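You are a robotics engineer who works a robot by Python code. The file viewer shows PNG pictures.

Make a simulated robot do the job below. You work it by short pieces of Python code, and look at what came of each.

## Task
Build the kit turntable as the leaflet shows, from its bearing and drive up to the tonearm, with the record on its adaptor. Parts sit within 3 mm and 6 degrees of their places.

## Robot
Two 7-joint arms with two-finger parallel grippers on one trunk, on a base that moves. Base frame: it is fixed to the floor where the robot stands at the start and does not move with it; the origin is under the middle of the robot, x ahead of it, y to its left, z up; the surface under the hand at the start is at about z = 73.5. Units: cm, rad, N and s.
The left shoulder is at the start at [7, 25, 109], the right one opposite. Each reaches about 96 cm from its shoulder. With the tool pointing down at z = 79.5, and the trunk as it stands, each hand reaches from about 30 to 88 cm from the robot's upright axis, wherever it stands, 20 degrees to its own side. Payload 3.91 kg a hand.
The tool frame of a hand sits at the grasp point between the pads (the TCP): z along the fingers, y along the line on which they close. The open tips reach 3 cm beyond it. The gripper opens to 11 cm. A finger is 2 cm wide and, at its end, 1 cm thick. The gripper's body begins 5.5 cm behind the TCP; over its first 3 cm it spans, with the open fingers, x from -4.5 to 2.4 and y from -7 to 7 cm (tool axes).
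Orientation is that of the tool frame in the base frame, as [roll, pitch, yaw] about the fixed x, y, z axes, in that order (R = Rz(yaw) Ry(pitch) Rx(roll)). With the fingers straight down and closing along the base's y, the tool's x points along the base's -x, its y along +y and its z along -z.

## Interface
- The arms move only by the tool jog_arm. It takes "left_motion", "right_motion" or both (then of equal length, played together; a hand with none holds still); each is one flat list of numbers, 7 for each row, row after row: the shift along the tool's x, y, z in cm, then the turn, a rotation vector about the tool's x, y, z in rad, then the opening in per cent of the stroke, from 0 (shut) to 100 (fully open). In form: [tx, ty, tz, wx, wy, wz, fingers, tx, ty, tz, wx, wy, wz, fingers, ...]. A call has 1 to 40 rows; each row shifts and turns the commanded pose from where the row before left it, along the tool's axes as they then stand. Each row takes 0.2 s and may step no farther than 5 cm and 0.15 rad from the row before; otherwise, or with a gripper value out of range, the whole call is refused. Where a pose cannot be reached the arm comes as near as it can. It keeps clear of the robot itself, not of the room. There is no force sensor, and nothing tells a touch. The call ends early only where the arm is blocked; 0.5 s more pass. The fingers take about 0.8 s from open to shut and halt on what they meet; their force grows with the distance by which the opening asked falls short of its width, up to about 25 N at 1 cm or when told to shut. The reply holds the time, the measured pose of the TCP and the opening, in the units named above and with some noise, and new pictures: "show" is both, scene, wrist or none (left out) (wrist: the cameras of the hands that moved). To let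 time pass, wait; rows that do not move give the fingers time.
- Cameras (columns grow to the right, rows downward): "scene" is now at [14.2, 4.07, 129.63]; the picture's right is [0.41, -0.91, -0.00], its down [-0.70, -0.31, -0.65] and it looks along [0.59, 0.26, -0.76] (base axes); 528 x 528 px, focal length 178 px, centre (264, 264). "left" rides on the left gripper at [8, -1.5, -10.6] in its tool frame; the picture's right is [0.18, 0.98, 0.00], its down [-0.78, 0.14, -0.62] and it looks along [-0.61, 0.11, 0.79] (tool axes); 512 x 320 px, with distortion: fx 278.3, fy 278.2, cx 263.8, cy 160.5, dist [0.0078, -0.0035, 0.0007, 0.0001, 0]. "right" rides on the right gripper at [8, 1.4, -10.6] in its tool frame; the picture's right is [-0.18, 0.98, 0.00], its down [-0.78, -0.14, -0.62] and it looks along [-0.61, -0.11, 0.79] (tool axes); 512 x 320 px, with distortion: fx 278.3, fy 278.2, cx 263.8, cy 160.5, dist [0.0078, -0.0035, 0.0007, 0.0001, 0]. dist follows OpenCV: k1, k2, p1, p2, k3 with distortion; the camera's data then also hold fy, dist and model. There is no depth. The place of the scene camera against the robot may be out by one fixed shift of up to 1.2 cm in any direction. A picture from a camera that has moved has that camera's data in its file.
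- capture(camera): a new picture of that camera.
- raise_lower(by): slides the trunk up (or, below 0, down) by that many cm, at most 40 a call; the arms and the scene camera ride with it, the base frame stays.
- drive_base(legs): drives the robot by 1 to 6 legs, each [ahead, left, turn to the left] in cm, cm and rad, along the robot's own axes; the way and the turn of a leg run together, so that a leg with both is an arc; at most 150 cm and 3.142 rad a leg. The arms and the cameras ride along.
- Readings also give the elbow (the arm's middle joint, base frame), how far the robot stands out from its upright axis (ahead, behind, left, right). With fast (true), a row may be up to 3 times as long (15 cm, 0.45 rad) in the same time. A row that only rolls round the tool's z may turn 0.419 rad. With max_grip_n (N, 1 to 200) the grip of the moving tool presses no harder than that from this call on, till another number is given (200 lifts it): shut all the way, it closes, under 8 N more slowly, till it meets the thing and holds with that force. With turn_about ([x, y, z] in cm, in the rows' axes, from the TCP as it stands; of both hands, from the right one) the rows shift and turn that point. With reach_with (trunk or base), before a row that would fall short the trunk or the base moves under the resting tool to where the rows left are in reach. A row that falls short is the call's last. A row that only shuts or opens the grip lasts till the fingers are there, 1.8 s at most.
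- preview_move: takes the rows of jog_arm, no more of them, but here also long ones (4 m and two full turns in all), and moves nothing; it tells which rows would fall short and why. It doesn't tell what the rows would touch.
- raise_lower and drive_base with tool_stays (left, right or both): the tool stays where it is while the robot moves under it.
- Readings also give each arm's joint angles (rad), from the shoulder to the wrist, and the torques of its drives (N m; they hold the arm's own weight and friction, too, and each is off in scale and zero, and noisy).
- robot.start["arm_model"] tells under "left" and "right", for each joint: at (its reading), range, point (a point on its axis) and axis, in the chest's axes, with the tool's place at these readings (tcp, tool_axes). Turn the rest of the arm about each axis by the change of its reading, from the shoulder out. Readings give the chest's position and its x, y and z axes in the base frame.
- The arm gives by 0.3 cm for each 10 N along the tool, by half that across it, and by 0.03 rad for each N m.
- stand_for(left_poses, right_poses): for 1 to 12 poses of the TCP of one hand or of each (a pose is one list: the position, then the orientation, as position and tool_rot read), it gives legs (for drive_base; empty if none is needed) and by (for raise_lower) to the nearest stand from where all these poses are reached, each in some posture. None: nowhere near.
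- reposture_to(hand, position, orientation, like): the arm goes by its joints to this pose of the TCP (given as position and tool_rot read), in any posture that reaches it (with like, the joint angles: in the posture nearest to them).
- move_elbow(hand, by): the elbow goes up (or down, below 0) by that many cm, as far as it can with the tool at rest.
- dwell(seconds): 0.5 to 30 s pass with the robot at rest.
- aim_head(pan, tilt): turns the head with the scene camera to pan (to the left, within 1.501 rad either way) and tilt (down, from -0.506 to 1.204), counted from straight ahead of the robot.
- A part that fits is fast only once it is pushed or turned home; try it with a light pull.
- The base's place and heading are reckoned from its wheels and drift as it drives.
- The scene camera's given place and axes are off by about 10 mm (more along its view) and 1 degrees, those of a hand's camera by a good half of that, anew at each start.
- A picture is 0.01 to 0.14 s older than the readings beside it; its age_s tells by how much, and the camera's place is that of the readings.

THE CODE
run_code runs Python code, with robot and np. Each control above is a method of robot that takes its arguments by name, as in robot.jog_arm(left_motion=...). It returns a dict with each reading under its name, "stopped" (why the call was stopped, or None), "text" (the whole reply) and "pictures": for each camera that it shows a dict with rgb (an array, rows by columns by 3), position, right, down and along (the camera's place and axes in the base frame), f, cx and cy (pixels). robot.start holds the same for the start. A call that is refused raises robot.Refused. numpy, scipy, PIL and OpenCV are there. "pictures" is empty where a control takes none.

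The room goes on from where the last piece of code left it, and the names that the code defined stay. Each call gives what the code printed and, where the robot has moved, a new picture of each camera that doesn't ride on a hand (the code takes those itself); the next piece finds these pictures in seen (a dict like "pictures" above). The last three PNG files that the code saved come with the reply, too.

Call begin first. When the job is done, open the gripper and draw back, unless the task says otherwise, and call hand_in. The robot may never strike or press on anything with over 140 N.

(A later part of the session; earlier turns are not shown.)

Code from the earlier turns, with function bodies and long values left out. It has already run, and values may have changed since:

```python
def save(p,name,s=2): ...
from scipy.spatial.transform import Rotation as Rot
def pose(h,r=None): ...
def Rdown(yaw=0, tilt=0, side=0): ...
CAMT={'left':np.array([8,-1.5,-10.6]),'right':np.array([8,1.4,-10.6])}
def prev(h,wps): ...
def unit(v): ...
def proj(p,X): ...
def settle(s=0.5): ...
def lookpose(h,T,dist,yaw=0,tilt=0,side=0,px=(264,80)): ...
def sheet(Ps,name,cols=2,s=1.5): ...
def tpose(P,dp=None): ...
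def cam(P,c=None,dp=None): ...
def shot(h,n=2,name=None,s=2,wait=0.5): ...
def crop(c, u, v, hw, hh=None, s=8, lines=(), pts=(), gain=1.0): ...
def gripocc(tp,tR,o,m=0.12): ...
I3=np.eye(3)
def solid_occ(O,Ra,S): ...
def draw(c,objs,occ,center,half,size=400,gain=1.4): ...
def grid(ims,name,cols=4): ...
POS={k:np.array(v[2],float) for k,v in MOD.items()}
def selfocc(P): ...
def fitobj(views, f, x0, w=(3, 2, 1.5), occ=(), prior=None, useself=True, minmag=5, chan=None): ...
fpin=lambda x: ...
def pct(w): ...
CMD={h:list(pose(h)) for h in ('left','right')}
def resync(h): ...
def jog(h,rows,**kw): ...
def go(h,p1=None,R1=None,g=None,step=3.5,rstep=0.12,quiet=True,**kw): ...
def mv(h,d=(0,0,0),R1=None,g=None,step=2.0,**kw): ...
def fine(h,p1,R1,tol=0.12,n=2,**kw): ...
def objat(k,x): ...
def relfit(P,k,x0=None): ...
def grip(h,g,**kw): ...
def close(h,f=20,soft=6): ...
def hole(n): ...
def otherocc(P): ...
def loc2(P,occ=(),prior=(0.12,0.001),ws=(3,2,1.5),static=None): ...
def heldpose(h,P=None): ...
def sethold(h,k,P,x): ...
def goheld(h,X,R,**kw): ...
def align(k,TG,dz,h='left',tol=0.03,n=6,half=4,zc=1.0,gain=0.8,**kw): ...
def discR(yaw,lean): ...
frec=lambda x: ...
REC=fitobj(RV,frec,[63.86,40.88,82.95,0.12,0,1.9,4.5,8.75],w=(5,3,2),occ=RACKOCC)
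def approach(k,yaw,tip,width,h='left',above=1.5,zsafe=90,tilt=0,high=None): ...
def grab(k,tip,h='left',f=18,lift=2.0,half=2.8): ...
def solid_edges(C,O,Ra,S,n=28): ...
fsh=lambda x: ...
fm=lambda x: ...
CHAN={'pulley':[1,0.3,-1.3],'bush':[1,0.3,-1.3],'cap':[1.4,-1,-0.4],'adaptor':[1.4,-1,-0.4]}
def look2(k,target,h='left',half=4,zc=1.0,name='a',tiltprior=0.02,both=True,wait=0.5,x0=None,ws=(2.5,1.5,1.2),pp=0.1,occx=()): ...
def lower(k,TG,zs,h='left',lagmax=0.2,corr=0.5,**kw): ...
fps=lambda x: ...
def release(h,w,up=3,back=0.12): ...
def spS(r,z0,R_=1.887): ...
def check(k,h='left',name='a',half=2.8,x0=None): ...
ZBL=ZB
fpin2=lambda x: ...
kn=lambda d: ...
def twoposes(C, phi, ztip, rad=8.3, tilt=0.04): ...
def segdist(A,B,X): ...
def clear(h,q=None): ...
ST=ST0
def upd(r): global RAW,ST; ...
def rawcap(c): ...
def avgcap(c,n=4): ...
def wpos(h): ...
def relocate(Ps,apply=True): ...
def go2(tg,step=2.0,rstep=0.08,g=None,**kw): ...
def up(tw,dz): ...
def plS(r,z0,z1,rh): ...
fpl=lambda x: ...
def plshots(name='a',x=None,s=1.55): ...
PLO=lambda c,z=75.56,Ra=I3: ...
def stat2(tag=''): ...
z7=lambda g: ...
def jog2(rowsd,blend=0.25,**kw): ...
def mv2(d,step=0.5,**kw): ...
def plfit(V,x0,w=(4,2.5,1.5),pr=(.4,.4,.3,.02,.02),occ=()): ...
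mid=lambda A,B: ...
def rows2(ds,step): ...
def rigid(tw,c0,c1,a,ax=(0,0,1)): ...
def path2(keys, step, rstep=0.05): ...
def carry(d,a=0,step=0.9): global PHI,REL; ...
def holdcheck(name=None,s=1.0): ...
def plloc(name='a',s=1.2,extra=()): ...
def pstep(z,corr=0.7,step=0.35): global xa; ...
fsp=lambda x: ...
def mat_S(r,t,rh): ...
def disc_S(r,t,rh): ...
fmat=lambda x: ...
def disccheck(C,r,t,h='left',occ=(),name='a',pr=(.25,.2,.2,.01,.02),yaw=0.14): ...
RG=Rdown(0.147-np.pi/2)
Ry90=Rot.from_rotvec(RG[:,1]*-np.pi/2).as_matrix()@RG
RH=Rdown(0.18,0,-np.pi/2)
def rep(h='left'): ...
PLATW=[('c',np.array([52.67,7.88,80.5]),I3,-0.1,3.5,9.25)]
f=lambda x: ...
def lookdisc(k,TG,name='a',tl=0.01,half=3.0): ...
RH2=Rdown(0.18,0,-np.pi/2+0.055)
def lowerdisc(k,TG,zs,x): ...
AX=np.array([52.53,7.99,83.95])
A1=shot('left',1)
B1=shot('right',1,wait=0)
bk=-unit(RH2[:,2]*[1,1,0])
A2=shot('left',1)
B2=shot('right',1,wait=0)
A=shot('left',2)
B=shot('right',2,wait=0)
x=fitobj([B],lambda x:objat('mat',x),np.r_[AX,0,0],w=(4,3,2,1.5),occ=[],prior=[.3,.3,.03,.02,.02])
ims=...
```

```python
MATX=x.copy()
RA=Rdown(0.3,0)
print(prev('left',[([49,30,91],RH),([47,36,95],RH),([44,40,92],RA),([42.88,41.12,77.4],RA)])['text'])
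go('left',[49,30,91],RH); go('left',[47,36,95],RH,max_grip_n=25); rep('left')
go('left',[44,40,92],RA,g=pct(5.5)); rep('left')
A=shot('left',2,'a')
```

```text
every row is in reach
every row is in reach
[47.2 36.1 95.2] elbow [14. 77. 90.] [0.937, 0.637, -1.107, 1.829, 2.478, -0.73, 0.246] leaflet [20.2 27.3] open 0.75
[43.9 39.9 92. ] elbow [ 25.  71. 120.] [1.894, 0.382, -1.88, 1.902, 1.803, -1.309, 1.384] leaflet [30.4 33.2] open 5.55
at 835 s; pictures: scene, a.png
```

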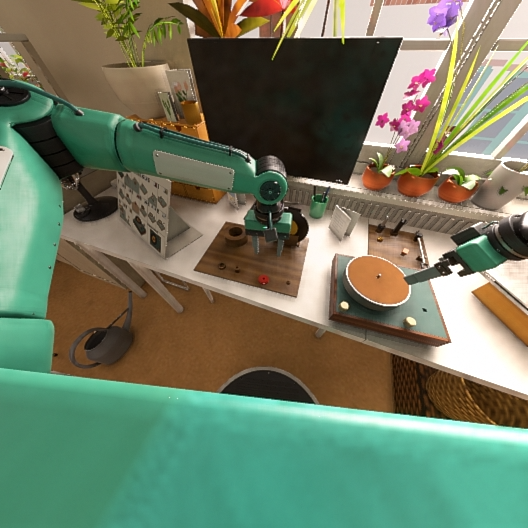

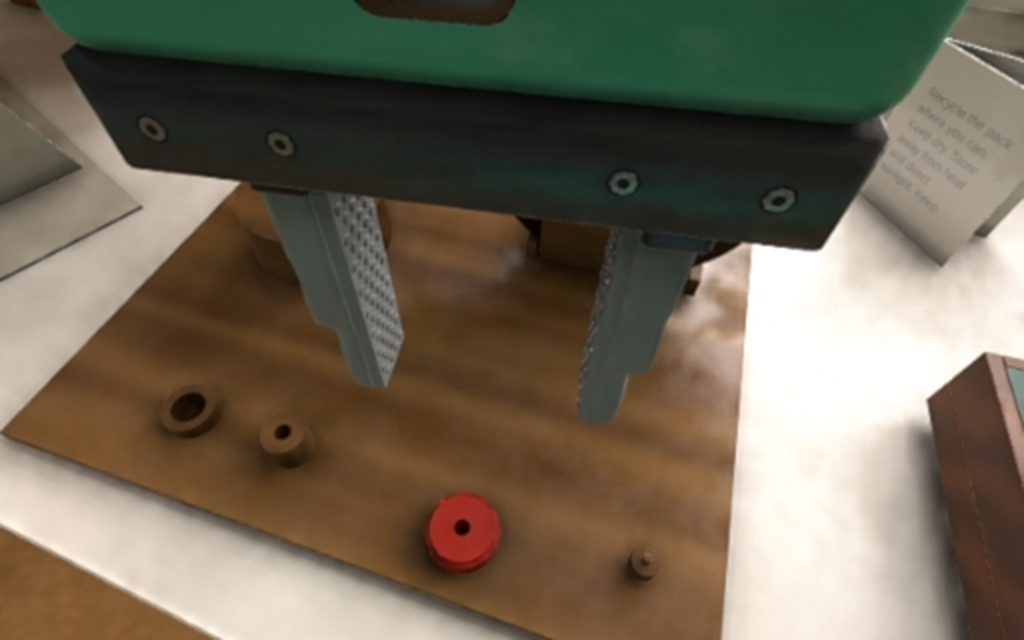

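```python
for yw in (0.3,0,-0.3,-0.6):
    print(yw,prev('left',[([48,25,93],Rdown(yw)),([52.6,7.9,92],Rdown(yw)),([52.6,7.9,87.2],Rdown(yw))])['text'][:60])
ZB=ZBL
approach('adaptor',0.0,0.15,5.2,zsafe=88)
```

```text
left hand would fall short: row 5, 6 (row 5: joint 2 at its end (1 is at the shoulder); short by 0.5 cm and 0.0 rad; no clear posture reaches the last pose from here; it does with the base -7.1 cm ahead and -7.1 to the left; it does with the tool turned by [-0.244, -0.087, 0.0] rad about the base axes; with reach_with the robot looks for a place from which the rows are in reach)
0.3 left hand would fall short: row 5, 6 (row 5: joint 2 at its 
left hand would fall short: row 5, 6 (row 5: joint 2 at its end (1 is at the shoulder); short by 0.5 cm and 0.0 rad; no clear posture reaches the last pose from here; it does with the base -7.1 cm ahead and -7.1 to the left; it does with the tool turned by [-0.262, 0.0, 0.0] rad about the base axes; with reach_with the robot looks for a place from which the rows are in reach)
0 left hand would fall short: row 5, 6 (row 5: joint 2 at its 
left hand would fall short: row 6, 7 (row 6: joint 2 at its end (1 is at the shoulder); short by 0.6 cm and 0.0 rad; no clear posture reaches the last pose from here; it does with the base -7.1 cm ahead and -7.1 to the left; it does with the tool turned by [-0.244, 0.07, 0.0] rad about the base axes; with reach_with the robot looks for a place from which the rows are in reach)
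-0.3 left hand would fall short: row 6, 7 (row 6: joint 2 at its 
left hand would fall short: row 7, 8 (row 7: joint 2 at its end (1 is at the shoulder); short by 0.5 cm and 0.0 rad; no clear posture reaches the last pose from here; it does with the base -7.1 cm ahead and -7.1 to the left; it does with the tool turned by [-0.209, 0.14, 0.0] rad about the base axes; with reach_with the robot looks for a place from which the rows are in reach)
-0.6 left hand would fall short: row 7, 8 (row 7: joint 2 at its 
adaptor seen at [43.014 41.154 74.215] rel to tips (mm) [  0.2  -0.9 -16.5] med 0.15 cmd-read [-0.7 -0.8 -0.1] open 5.22
at 840 s; pictures: scene, a.png
```

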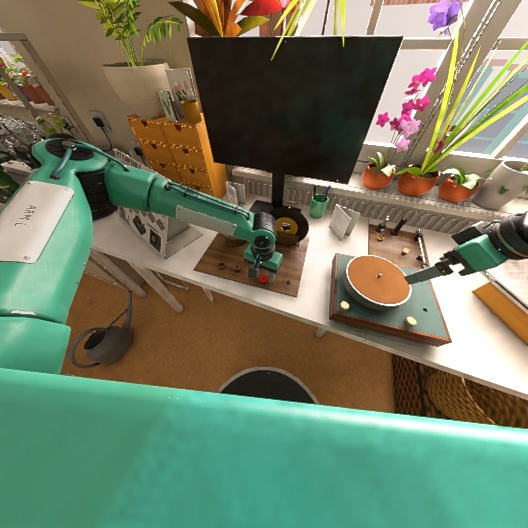

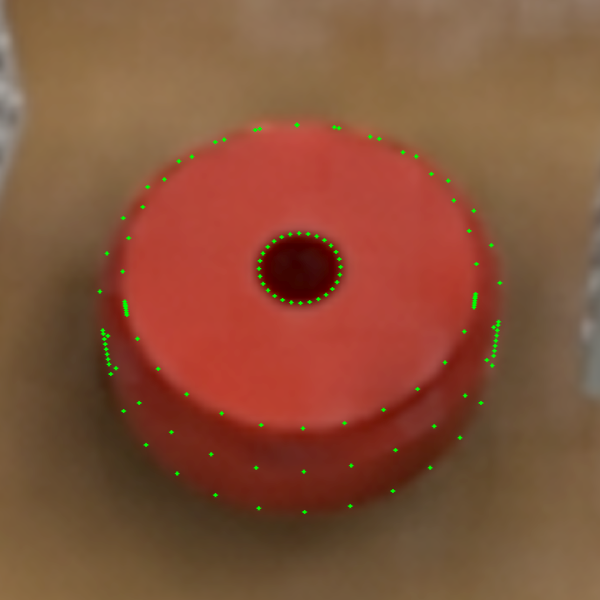

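```python
import io,contextlib
def qprev(h,L):
    with contextlib.redirect_stdout(io.StringIO()): r=prev(h,L)
    return r['text']
for tl in (0.3,0.4):
  for yw in (-0.6,-0.9,-1.2,-1.5):
    R=Rdown(yw,tl); T=np.array([52.6,7.9,84.7])-3*R[:,2]
    print(tl,yw,qprev('left',[([43,41,90],Rdown(0,tl)),([48,25,93],R),(T+[0,0,5],R),(T,R),(T+[0,-2,0],R)])[:110])
```

```text
0.3 -0.6 every row is in reach
0.3 -0.9 every row is in reach
0.3 -1.2 every row is in reach
0.3 -1.5 every row is in reach
0.4 -0.6 every row is in reach
0.4 -0.9 every row is in reach
0.4 -1.2 every row is in reach
0.4 -1.5 every row is in reach
at 840 s; pictures: scene
```

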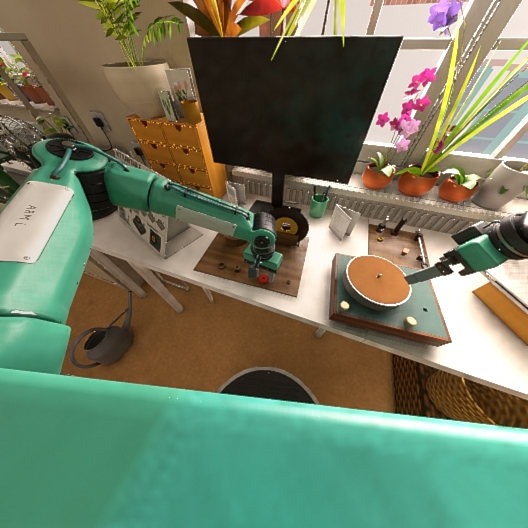

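```python
POS['adaptor']=check.x[:2].copy()
approach('adaptor',0.0,0.42,5.2,zsafe=80,tilt=0.3)
grab('adaptor',0.42,f=15,lift=2.0)
```

```text
adaptor seen at [42.931 41.074 74.201] rel to tips (mm) [ -0.7  -1.2 -18.1] med 0.16 cmd-read [ 0.4 -0.3  1.1] open 5.22
adaptor seen at [43.003 41.076 74.217] rel to tips (mm) [ 1.1 -0.  -5.9] med 0.23 cmd-read [ 0.9 -0.1 -0.7] open 5.22
adaptor seen at [42.994 41.053 74.219] rel to tips (mm) [ 0.3 -0.4 -5. ] med 0.19 cmd-read [ 0.9 -0.3 -1.1] open 5.22
closed 3.64 3.59
adaptor seen at [42.874 41.109 74.218] rel to tips (mm) [-1.3 -0.2 -3.7] med 0.16 cmd-read [ 0.4 -0.8  0.2] open 3.59
held [ 0.236 -0.02   3.318]
after lift: shift mm [ 0.23  0.09 -0.11] 3.59
at 851 s; pictures: scene, a.png
```

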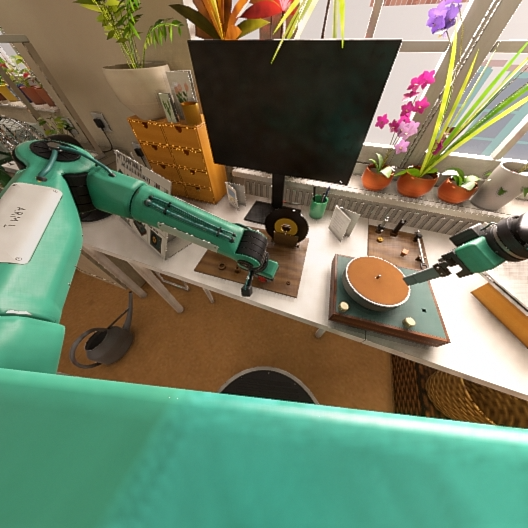

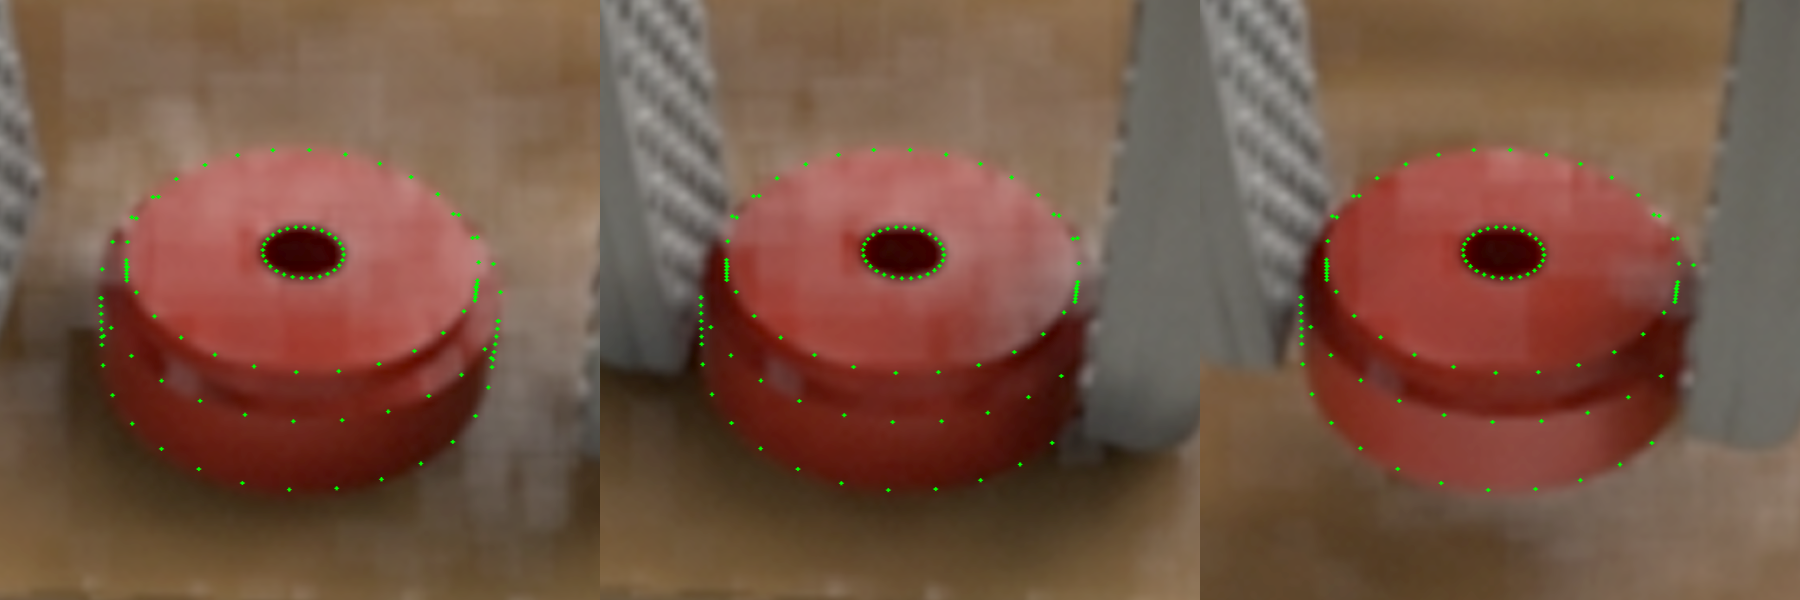

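```python
pO,RO2=lookpose('right',[52.6,7.9,84.8],28,1.05,0.75,0,px=(264,90)); print(pO)
print(qprev('right',[(pO+[0,0,3],RO2),(pO,RO2)]))
go('right',pO+[0,0,3],RO2); go('right',pO,RO2); rep('right')
RL=Rdown(-1.45,0.3)
go('left',[43,40,91]); goheld('left',[49,22,89],RL); rep('left')
TA=np.array([52.61,7.85,84.3])
goheld('left',TA+[0,0,3.5],RL); rep('left')
A=shot('left',2); B=shot('right',2,wait=0); sheet([A,B],'a',cols=1,s=2.2)
```

```text
[45.88  -2.656 93.714]
right hand would fall short: row 2, 3 (row 2: joint 7 at its end (1 is at the shoulder); short by 2.8 cm and 0.244 rad; another posture of the arm reaches the last pose; with reach_with the robot looks for a place from which the rows are in reach)
!! None ['right hand out of reach, approached as far as the arm can: row 3 (row 3: joint 7 at its end (1 is at the shoulder); short by 1.3 cm and 0.122 rad)']
Traceback (most recent call last):
  File "code127", line 3, in <module>
    go('right',pO+[0,0,3],RO2); go('right',pO,RO2); rep('right')
    ~~^^^^^^^^^^^^^^^^^^^^^^^^
  File "code40", line 28, in go
    if r['bad']: raise RuntimeError('move fell short: %s %s'%(pose(h)[0],ST[h+'_joint angles']))
                 ^^^^^^^^^^^^^^^^^^^^^^^^^^^^^^^^^^^^^^^^^^^^^^^^^^^^^^^^^^^^^^^^^^^^^^^^^^^^^^^
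RuntimeError: move fell short: [47.127 -0.266 97.65 ] [1.787, 1.731, -1.569, 2.464, -1.492, 1.21, -3.005]
at 852 s; pictures: scene
```

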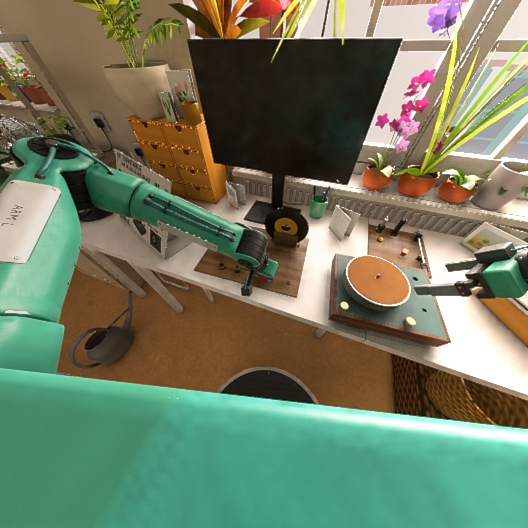

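```python
resync('right')
for yw,tl,sd in [(0.7,0.7,0),(0.6,0.6,0.3),(0.6,0.6,-0.3),(0.8,0.5,0),(0.5,0.5,0.5),(0.5,0.5,-0.5)]:
    pO,R=lookpose('right',[52.6,7.9,84.8],29,yw,tl,sd,px=(264,90))
    print(yw,tl,sd,pO,(pO+R@CAMT['right']).round(1),qprev('right',[(pO+[0,0,2],R),(pO,R)])[:80])
for yw in (-1.45,-1.7,-1.9):
    R=Rdown(yw,0.3); T=np.array([52.6,7.9,84.7])-3*R[:,2]
    print(yw,qprev('left',[([43,41,90],Rdown(0,0.3)),([48,25,93],R),(T+[0,0,5],R),(T,R),(T+[0,-2,0],R)])[:110])
```

```text
0.7 0.7 0 [42.293  0.064 94.773] [31.5 -7.2 97.7] right hand would fall short: row 1, 2, 3 (row 1: joint 4 at its end (1 is at the
0.6 0.6 0.3 [45.359 -2.019 95.584] [ 36.  -10.6  99.8] every row is in reach
0.6 0.6 -0.3 [40.212  5.888 95.268] [27.7  2.8 98.8] right hand would fall short: row 1, 2, 3, 4 (row 1: joint 4 at its end (1 is at 
0.8 0.5 0 [44.686  0.68  97.143] [ 35.3  -7.  102.6] right hand would fall short: row 1, 2 (row 1: joint 4 at its end (1 is at the sh
0.5 0.5 0.5 [47.304 -3.064 95.701] [ 38.8 -12.1 100.6] every row is in reach
0.5 0.5 -0.5 [40.229 10.507 95.157] [27.4 10.7 98.9] right hand would fall short: row 1, 2, 3, 4, 5 (row 1: joint 4 at its end (1 is 
-1.45 every row is in reach
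-1.7 every row is in reach
-1.9 every row is in reach
at 852 s; pictures: scene
```

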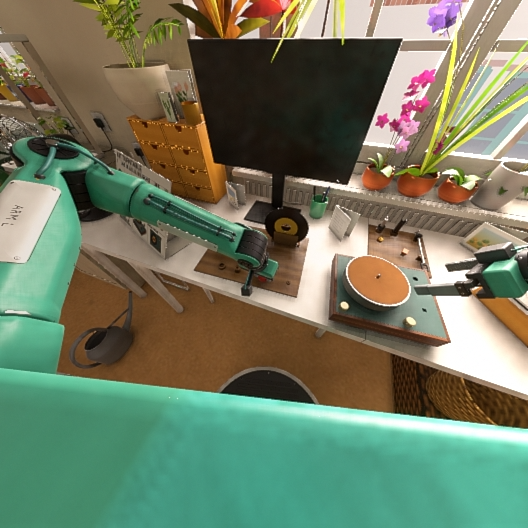

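```python
pO,RO2=lookpose('right',[52.6,7.9,84.8],29,0.5,0.6,0.65,px=(264,80)); print(pO,pO+RO2@CAMT['right'])
t=qprev('right',[(pO+[0,0,2],RO2),(pO,RO2)]); print(t); assert t.startswith('every')
go('right',pO+[0,0,2],RO2,g=pct(4),max_grip_n=25); go('right',pO,RO2); rep('right')
RL=Rdown(-1.75,0.3)
go('left',[43,40,91]); goheld('left',[49,22,89],RL); rep('left')
TA=np.array([52.61,7.85,84.3])
goheld('left',TA+[0,0,3.5],RL); rep('left')
A=shot('left',2); B=shot('right',2,wait=0); sheet([A,B],'a',cols=1,s=2.2)
```

```text
[48.691 -5.057 94.315] [ 40.837 -15.387  97.462]
right hand would fall short: row 1, 2, 3, 4 (row 1: joint 7 at its end (1 is at the shoulder); short by 1.7 cm and 0.175 rad; another posture of the arm reaches the last pose; with reach_with the robot looks for a place from which the rows are in reach)
Traceback (most recent call last):
  File "code129", line 2, in <module>
    t=qprev('right',[(pO+[0,0,2],RO2),(pO,RO2)]); print(t); assert t.startswith('every')
                                                                   ~~~~~~~~~~~~^^^^^^^^^
AssertionError
at 852 s; pictures: scene
```

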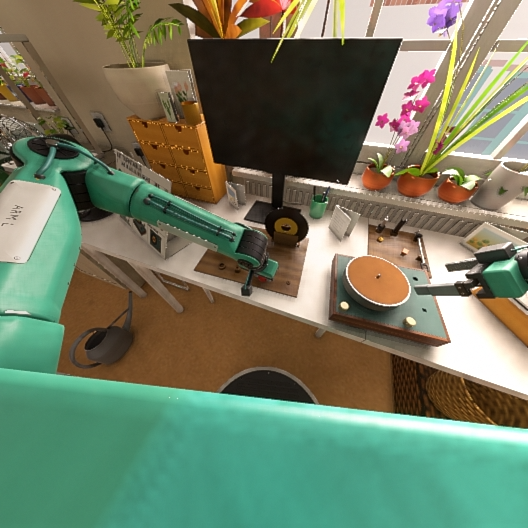

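```python
for a in [(0.3,0.5,0.65),(0.25,0.45,0.6),(0.5,0.5,0.5)]:
    pO,RO2=lookpose('right',[52.6,7.9,84.8],29,*a,px=(264,80)); print(pO,pO+RO2@CAMT['right'])
    t=qprev('right',[(pO+[0,0,2],RO2),(pO,RO2)]); print(t)
    if t.startswith('every'): break
assert t.startswith('every')
go('right',pO+[0,0,2],RO2,g=pct(4),max_grip_n=25); go('right',pO,RO2); rep('right')
RL=Rdown(-1.6,0.3)
go('left',[43,40,91]); goheld('left',[49,22,89],RL); rep('left')
TA=np.array([52.61,7.85,84.3])
goheld('left',TA+[0,0,3.5],RL); rep('left')
A=shot('left',2); B=shot('right',2,wait=0); sheet([A,B],'a',cols=1,s=2.2)
```

```text
[47.149 -3.727 95.23 ] [ 37.755 -12.181  99.544]
every row is in reach
[47.2 -3.7 95.2] elbow [ 15. -41. 105.] [1.854, 1.943, -1.794, 2.334, -1.148, 1.0, -2.983] leaflet [96.1 88. ] open 4.06
[49.  22.8 92.4] elbow [ 33.  62. 114.] [1.707, 0.099, -1.681, 1.632, 1.829, -1.194, -0.468] leaflet [28.3 28.3] open 3.59
[52.6  8.4 91. ] elbow [ 36.  48. 113.] [1.67, -0.269, -1.674, 1.258, 1.831, -1.204, -0.466] leaflet [36.7 36.7] open 3.59
at 861 s; pictures: scene, a.png
```

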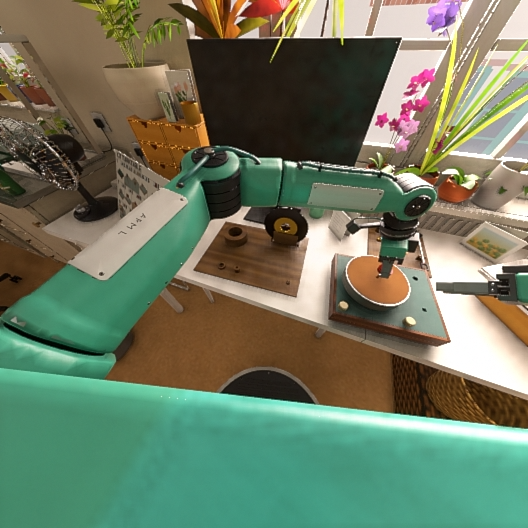

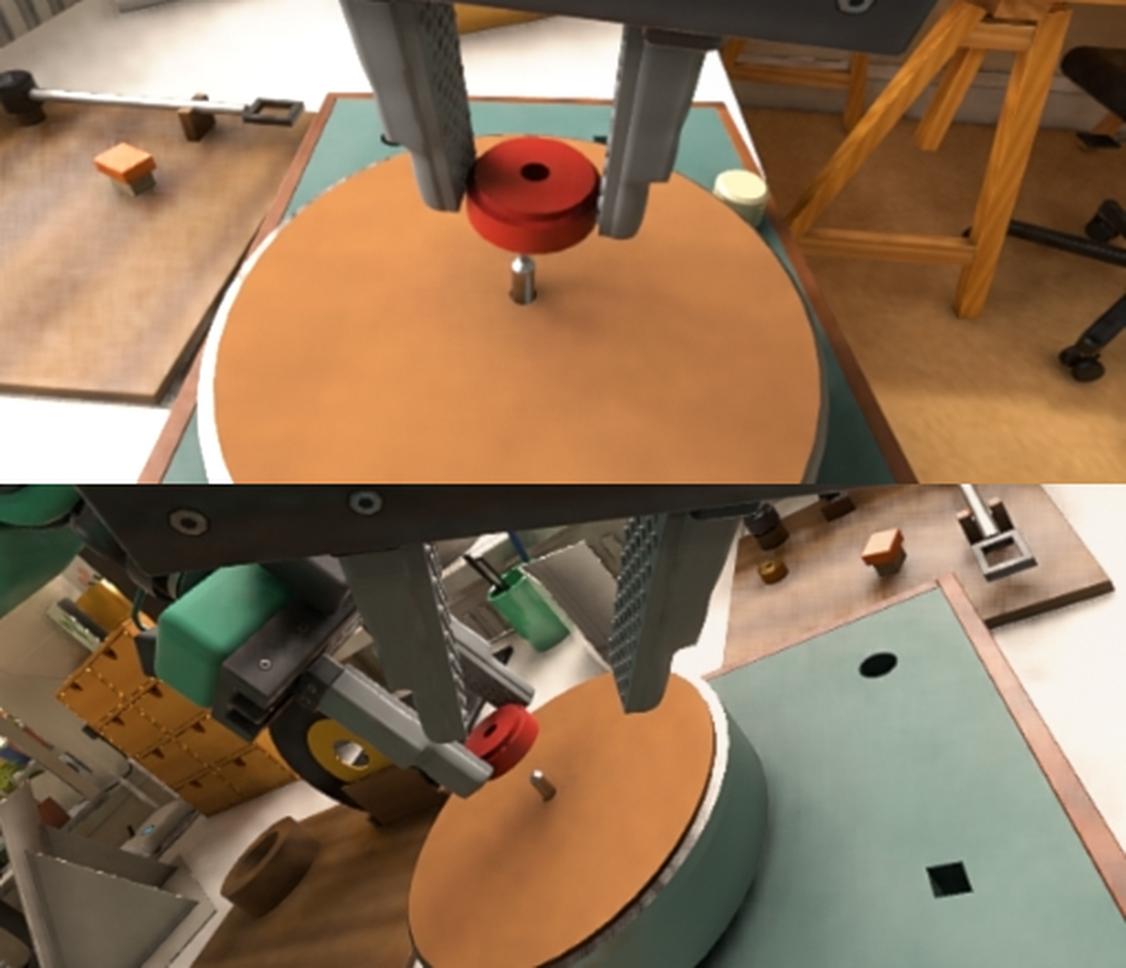

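```python
xi=heldpose('left',A); oa=solid_occ(*objat('adaptor',xi))
PLATW=[('c',np.array([52.67,7.86,80.5]),I3,-0.1,3.9,9.25)]
for Q in (A,B): loc2(Q,PLATW+oa); print(Q['res'],Q['n'],(Q['dp']*[10,10,10,1e3,1e3,1e3]).round(1),Q['sd'])
tp,tR=tpose(A); socc=gripocc(tp,tR,A['open']+0.06,0.12)+oa
xm=fitobj([A,B],lambda x:objat('mat',x),MATX,w=(3,2,1.5),occ=socc,prior=[.3,.3,.1,.02,.02]); print('mat',xm,fitobj.info)
fp=lambda x:(np.r_[x[:2],xm[2]+0.3],Rot.from_rotvec([xm[3],xm[4],0]).as_matrix(),[('cyl_s',0.1,1.2,x[2])])
xp=fitobj([A,B],fp,[52.6,7.85,0.35],w=(2.5,1.5,1.2),occ=socc,prior=[.2,.2,.03]); print('pin',xp,fitobj.info)
xa=fitobj([A,B],lambda x:objat('adaptor',x),np.r_[xi,0,0],w=(3,2,1.5),occ=gripocc(tp,tR,A['open']+0.06,0.12),prior=[.1,.1,.1,.02,.02],chan=CHAN['adaptor']); print('adaptor',xa,xi,fitobj.info)
grid([draw(cam(Q),[objat('mat',xm),fp(xp),objat('adaptor',xa)],socc+selfocc(Q),xm[:3]+[0,0,2.5],3.5,700) for Q in (A,B)],'a',2)
```

```text
0.06463471575277005 100 [ 0.4 -0.5 -0.5  0.3 -0.1  0.1] [0.019 0.028 0.017]
0.052665078086649955 100 [-0.5 -1.2 -0.7 -0.1  0.1  0.1] [0.065 0.021 0.053]
mat [52.611  7.881 83.986  0.018  0.008] {'med': 0.17324340101616947, 'n': [72, 107], 'sd': array([0.006, 0.007, 0.007, 0.001, 0.001])}
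pin [52.694  7.905  0.335] {'med': 0.06517013168878938, 'n': [12, 13], 'sd': array([0.007, 0.019, 0.007])}
adaptor [52.544  7.669 87.719  0.002  0.006] [52.508  7.725 87.791] {'med': 0.17565662662610346, 'n': [85, 60], 'sd': array([0.009, 0.012, 0.007, 0.007, 0.007])}
at 861 s; pictures: a.png
```

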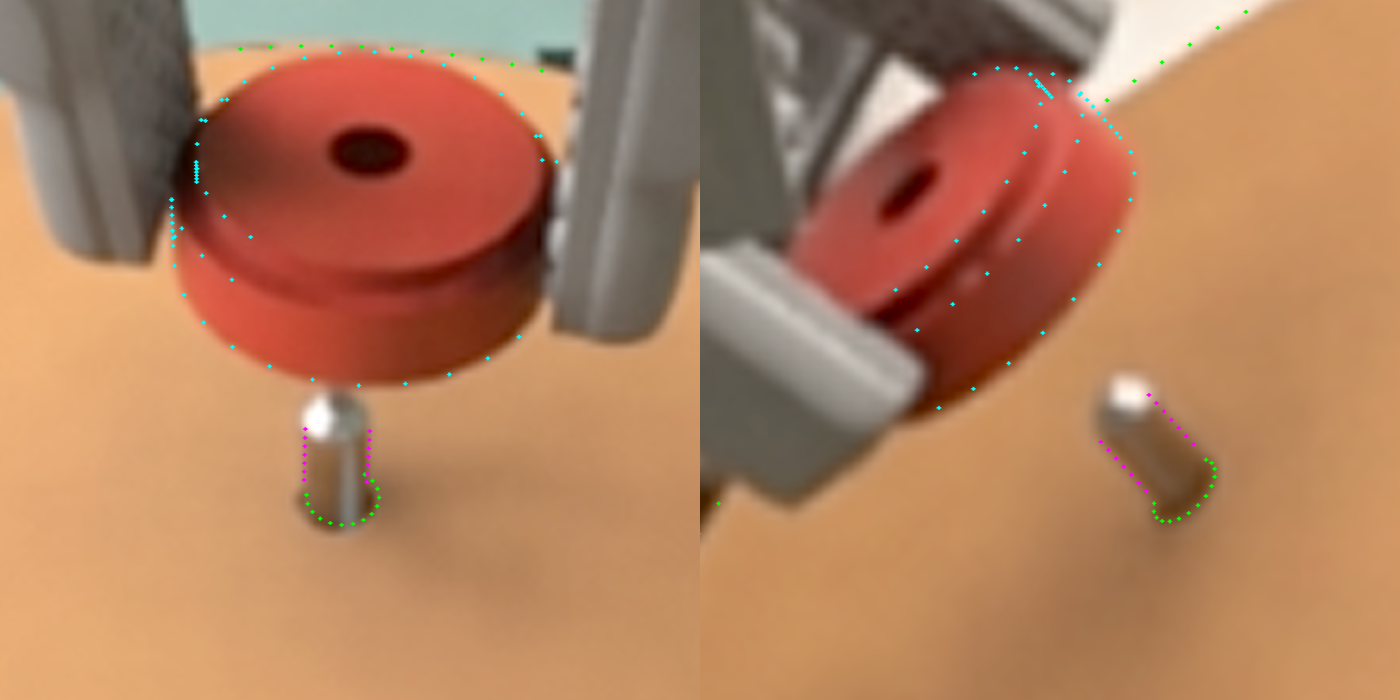

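```python
sethold('left','adaptor',A,xa)
TA=np.array([52.70,7.885,84.29]); PLATW=[('c',np.array([52.67,7.86,80.5]),I3,-0.1,3.72,9.25)]
e=TA-xa[:3]; mv('left',[e[0],e[1],e[2]+1.8],step=0.6)
lower.x=align('adaptor',TA,1.75,tol=0.045,n=5,half=3,zc=0,occx=PLATW)
```

```text
held [ 0.231 -0.021  3.342]
loc [(0.08, 95, [0.6, -0.8, -0.6]), (0.06, 100, [-0.3, -1.3, -0.8])] fit 0.22 [91, 61]
  via tool: d mm [ 0.54  0.52 17.66]  | fit: d mm [ 0.49  0.68 17.71] tilt mrad [ 9. 10.] open 3.59 lag [ 0.1 -0.7 -0.9] tq [25.22, 1.12, 9.85, -0.9]
loc [(0.1, 97, [0.5, -0.4, -1.0]), (0.06, 100, [-0.3, -1.3, -0.8])] fit 0.19 [90, 61]
  via tool: d mm [-0.42 -0.07 17.58]  | fit: d mm [-0.4   0.11 17.65] tilt mrad [9. 7.] open 3.59 lag [-0.5 -0.8 -0.9] tq [24.73, 2.07, 11.06, -0.9]
at 863 s; pictures: scene, a.png
```

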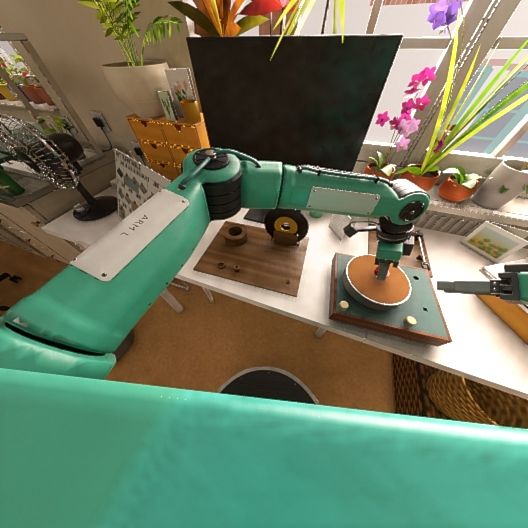

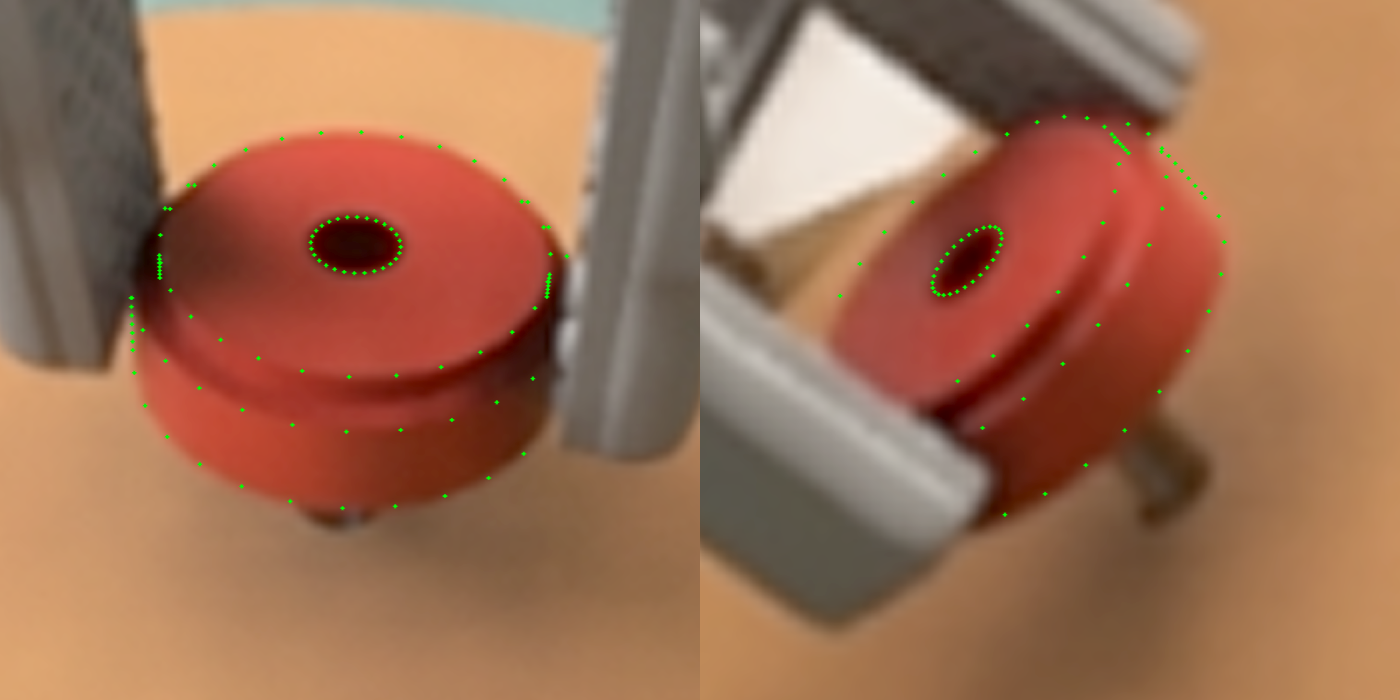

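```python
x=lower('adaptor',TA,[1.35,1.0,0.6],half=3,zc=0.5,occx=PLATW)
if x[2]-TA[2]<0.75:
    TA2=np.array([52.58,7.96,84.29]); x=lower('adaptor',TA2,[0.25,0.03],half=3,zc=0.5,occx=PLATW,corr=0.7)
```

```text
loc [(0.07, 92, [-0.1, -0.6, 0.2]), (0.06, 100, [-0.1, -1.3, -0.9])] fit 0.17 [91, 65]
  via tool: d mm [-0.25 -0.04 13.85]  | fit: d mm [-0.22  0.06 13.84] tilt mrad [11.  6.] open 3.59 lag [-0.5 -0.7 -0.5] tq [24.98, 1.52, 9.83, -0.7]
loc [(0.09, 90, [0.4, -1.1, -0.8]), (0.07, 100, [-0.3, -1.3, -0.8])] fit 0.2 [91, 63]
  via tool: d mm [ 0.11 -0.04  9.8 ]  | fit: d mm [0.18 0.02 9.78] tilt mrad [7. 6.] open 3.59 lag [-0.3 -0.7 -0.7] tq [25.18, 1.06, 9.71, -1.28]
loc [(0.08, 88, [0.4, -0.1, -0.2]), (0.07, 100, [-0.3, -1.4, -0.7])] fit 0.17 [92, 68]
  via tool: d mm [-0.51  0.79  6.4 ]  | fit: d mm [-0.48  0.8   6.34] tilt mrad [ 7. 10.] open 3.59 lag [-0.8  0.2 -0.3] tq [24.81, 1.64, 9.42, -0.96]
loc [(0.1, 88, [-0.3, -0.8, 0.1]), (0.06, 100, [-0.2, -1.3, -0.8])] fit 0.2 [95, 62]
  via tool: d mm [ 0.49 -0.15  2.29]  | fit: d mm [ 0.55 -0.26  2.09] tilt mrad [5. 9.] open 3.59 lag [-0.5  0.  -0.6] tq [25.52, 0.78, 10.55, -0.86]
loc [(0.09, 88, [-0.2, -0.3, -0.1]), (0.06, 100, [-0.2, -1.3, -0.8])] fit 0.22 [93, 67]
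  via tool: d mm [ 0.35 -0.29  0.75]  | fit: d mm [ 0.47 -0.43  0.55] tilt mrad [6. 7.] open 3.59 lag [-0.3 -0.3 -0.4] tq [23.88, 0.54, 9.8, -0.87]
at 870 s; pictures: scene, a.png
```

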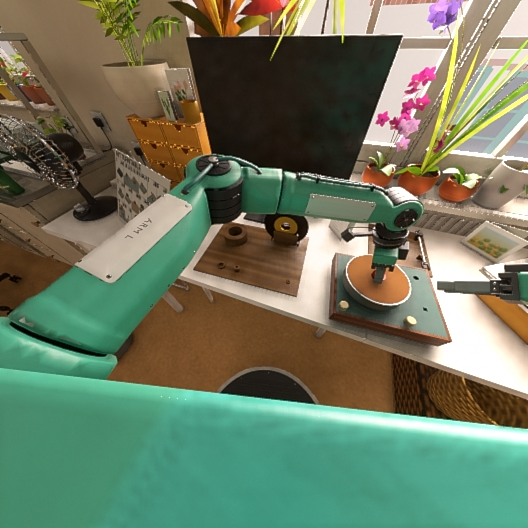

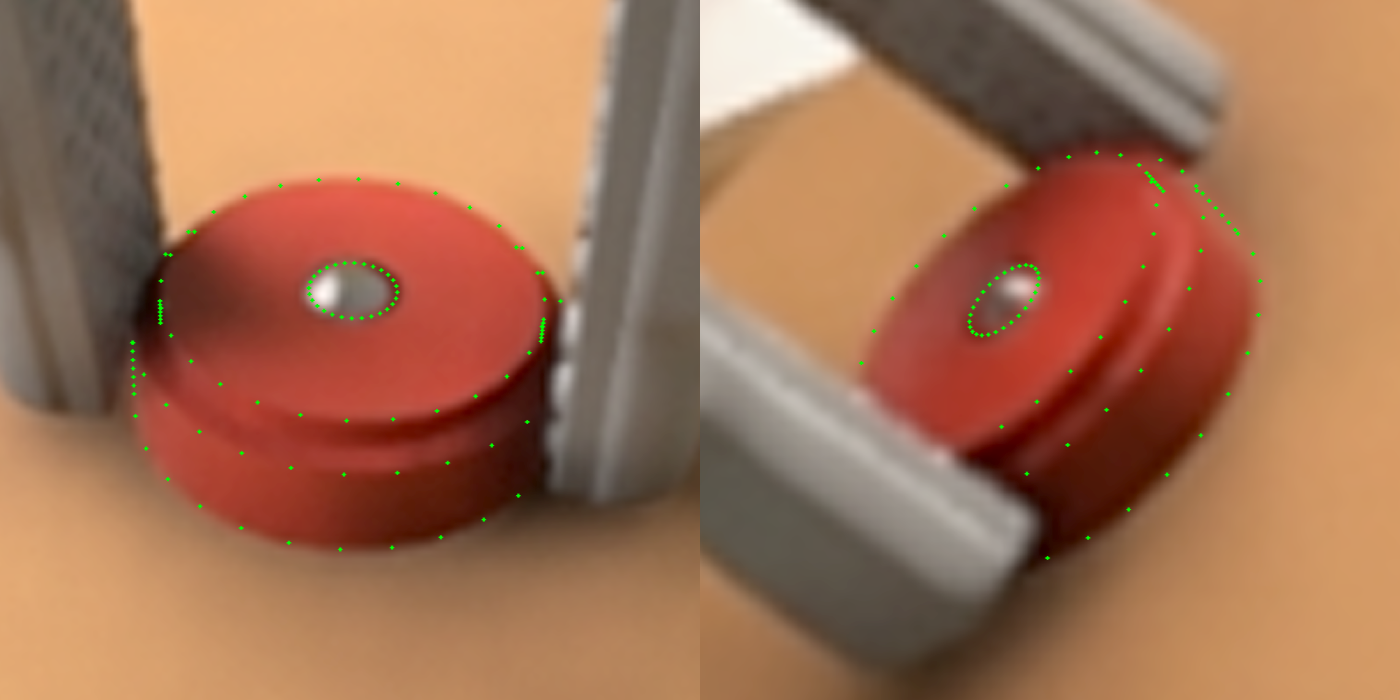

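```python
mv('left',[-0.03,0.03,-0.06]); settle(0.5)
release('left',5.0,up=3,back=0.03)
x=look2('adaptor',np.r_[AX[:2],84.29],half=3,zc=0.5,occx=PLATW,x0=np.r_[TA2,0,0]); ADX=x.copy()
V=look2.V; tp,tR=tpose(V[0])
xm=fitobj(V,lambda x:objat('mat',x),xm,w=(3,2,1.5),occ=gripocc(tp,tR,V[0]['open']+0.06,0.12)+solid_occ(*objat('adaptor',x)),prior=[.3,.3,.1,.02,.02]); print('mat',xm,fitobj.info)
```

```text
loc [(0.1, 102, [0.5, -0.6, -0.0]), (0.07, 100, [-0.3, -1.3, -0.7])] fit 0.22 [99, 88]
  via tool: d mm [ 0.5 -0.3  0. ]  | fit: d mm [ 1.39 -1.13  0.13] tilt mrad [22.  6.] open 5.0 lag [ 0.  -0.3 -0.5] tq [24.35, 1.69, 10.0, -0.75]
mat [52.602  7.857 83.996  0.016  0.005] {'med': 0.18274656797031955, 'n': [63, 98], 'sd': array([0.006, 0.007, 0.007, 0.001, 0.001])}
at 874 s; pictures: scene, a.png
```

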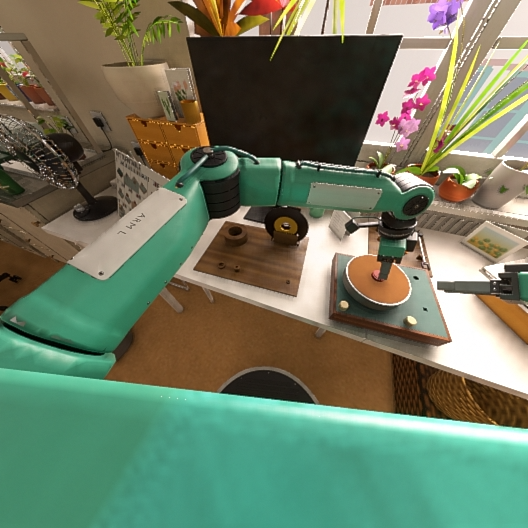

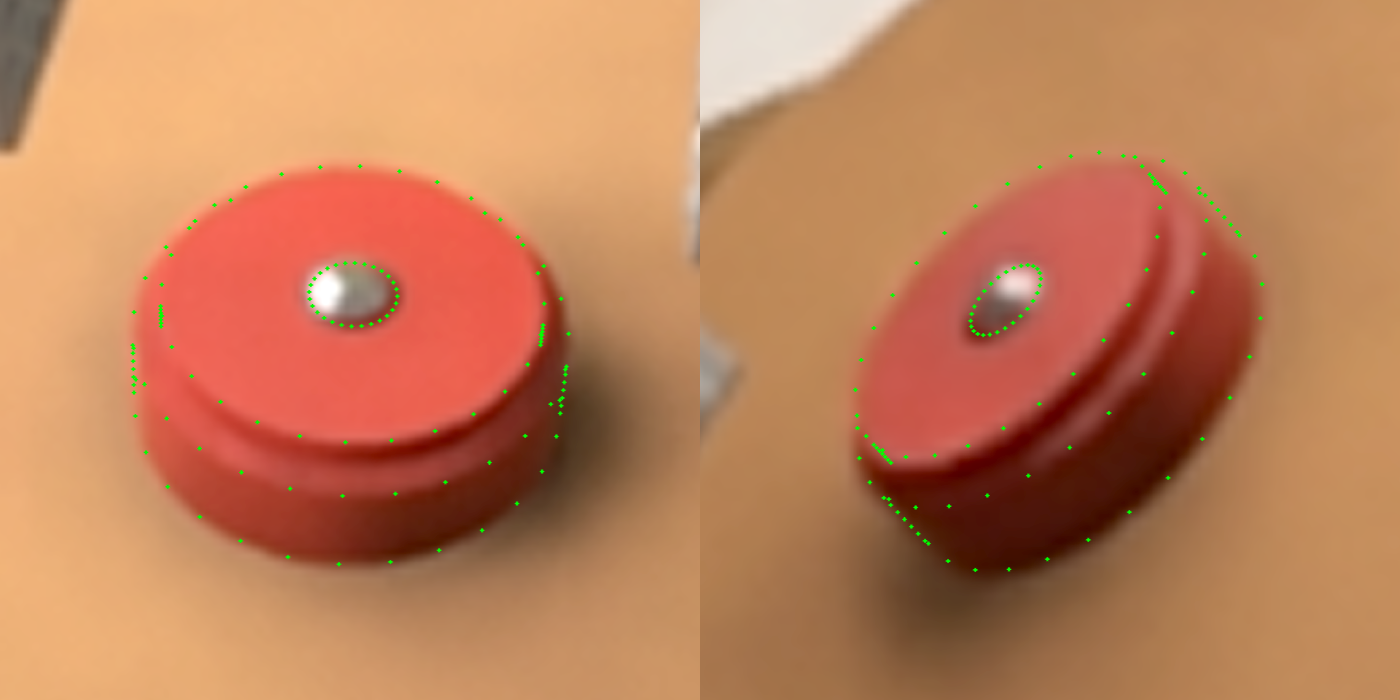

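```python
print(REC,RG,Ry90)
RG=Rdown(0.146-np.pi/2)
TOP=np.array([63.75,40.78,82.98+8.76])
t=qprev('left',[([52.6,10,98],RL),([58,30,100],RG),(TOP+[0,0,8],RG),(TOP+[0,0,1.3],RG),(TOP+[0,0,13.3],RG)]); print(t); assert t.startswith('every')
go('left',[52.6,10,98],RL,g=pct(2.6),max_grip_n=25); go('left',[58,30,100],RG); go('left',TOP+[0,0,8],RG); go('left',TOP+[0,0,4.5],RG,step=1); rep('left')
xr=disccheck([63.75,40.8,82.98],8.76,0.18,yaw=0.146)
```

```text
[63.669 40.908 82.981  0.146  0.     1.866  4.525  8.762] [[-0.146  0.989  0.   ]
 [ 0.989  0.146  0.   ]
 [ 0.     0.    -1.   ]] [[-0.     0.989  0.146]
 [ 0.     0.146 -0.989]
 [-1.    -0.    -0.   ]]
every row is in reach
[63.9 40.9 96.2] elbow [ 32.  61. 117.] [1.782, 0.086, -1.754, 1.087, 1.833, -1.52, -0.808] leaflet [29.1 30.2] open 2.59
disc [63.867 41.193 82.677  0.147 -0.007] top in tool [ 0.324 -0.022  4.848] centre in tool [ 0.333  0.033 13.607] [91] 0.26 open 2.59
at 880 s; pictures: scene, a.png
```

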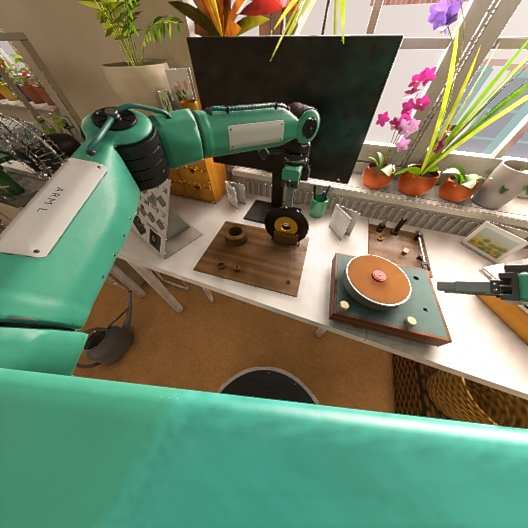

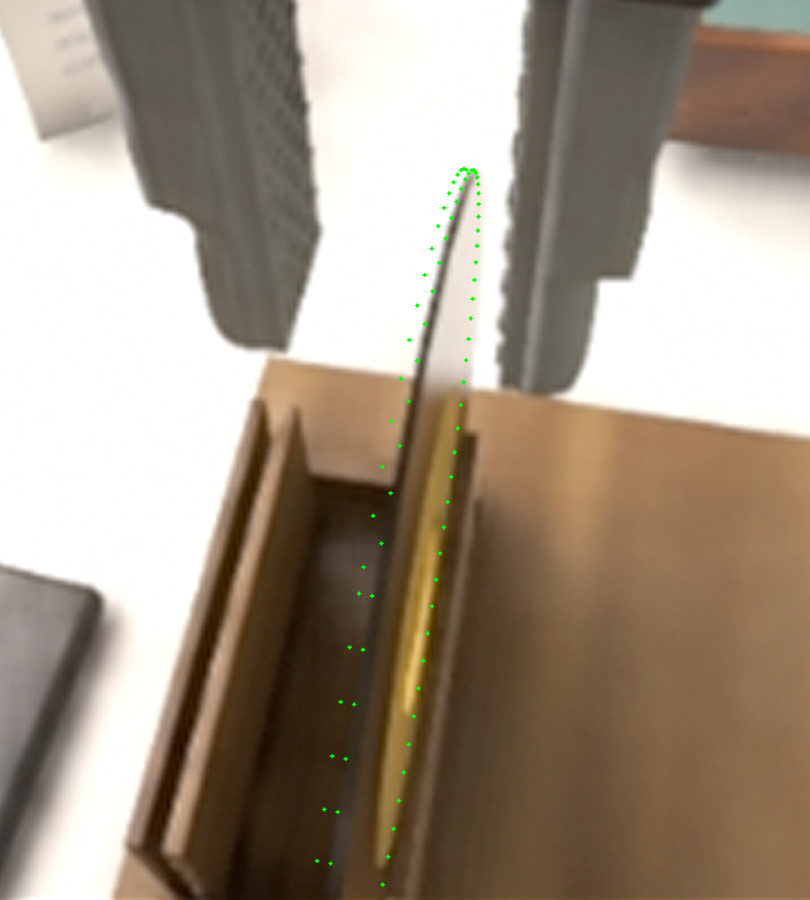

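```python
mv('left',-0.15*RG[:,1]); go('left',np.r_[CMD['left'][0][:2],93.1],step=0.7); rep('left')
xr=disccheck([63.7,40.8,82.98],8.76,0.14,yaw=0.146,pr=(.15,.08,.03,.003,.005))
```

```text
[63.6 40.9 93. ] elbow [ 32.  61. 115.] [1.754, 0.091, -1.787, 1.11, 1.824, -1.473, -0.798] leaflet [27.8 29.2] open 2.59
disc [63.815 40.87  82.97   0.141 -0.011] top in tool [-0.033  0.096  1.27 ] centre in tool [-0.025  0.19  10.029] [82] 0.29 open 2.59
at 883 s; pictures: scene, a.png
```

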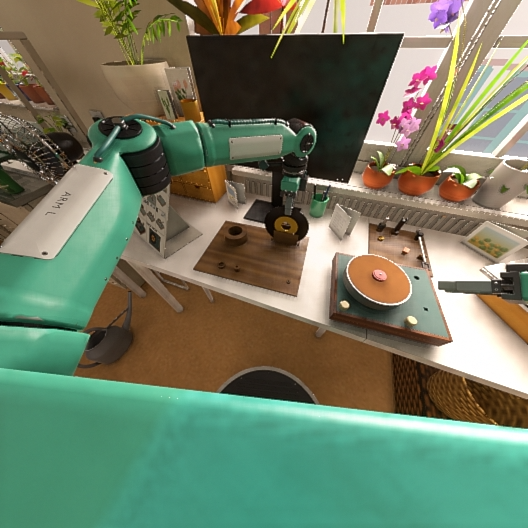

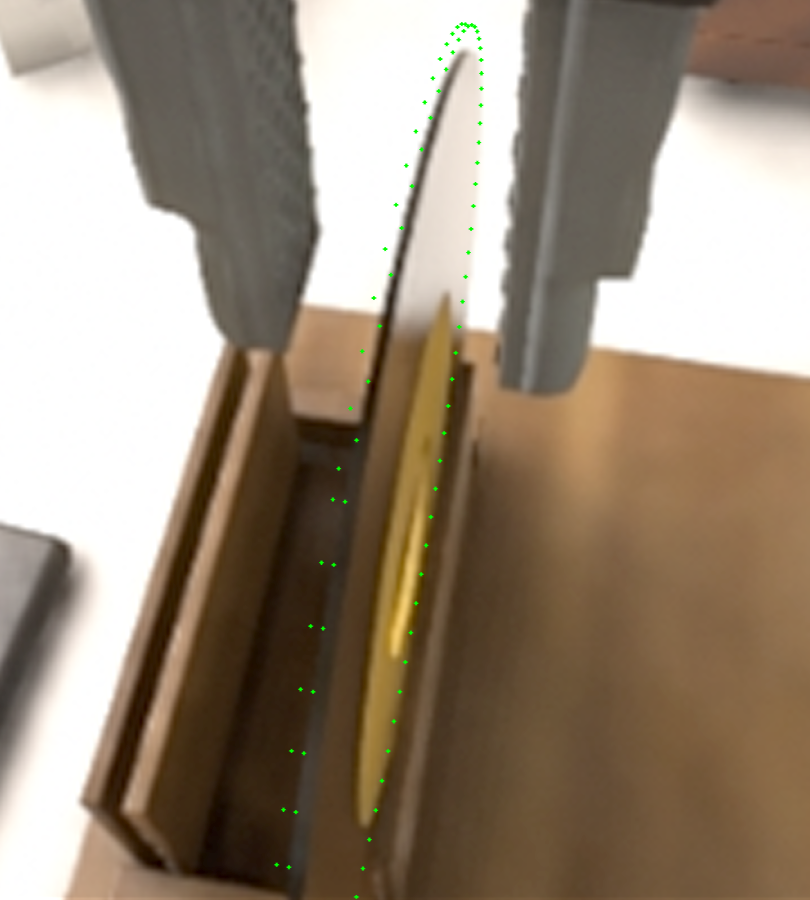

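```python
mv('left',[0,0,-0.25],step=0.3)
close('left',25,soft=6); settle(0.6); print(ST['left_opening'])
A=shot('left',2)
mv('left',[0,0,1.0],step=0.3); A2=shot('left',2); print(A2['open'])
def cc(P): 
    c=cam(P); tp,tR=tpose(P); u,v=proj(c,tp+3*tR[:,2])[0]; return crop(c,u,100,80,100,4,gain=1.4)
save(np.hstack([cc(A),cc(A2)]),'a.png',1)
```

```text
closed 0.17 0.17
0.17
0.17
at 889 s; pictures: scene, a.png
```

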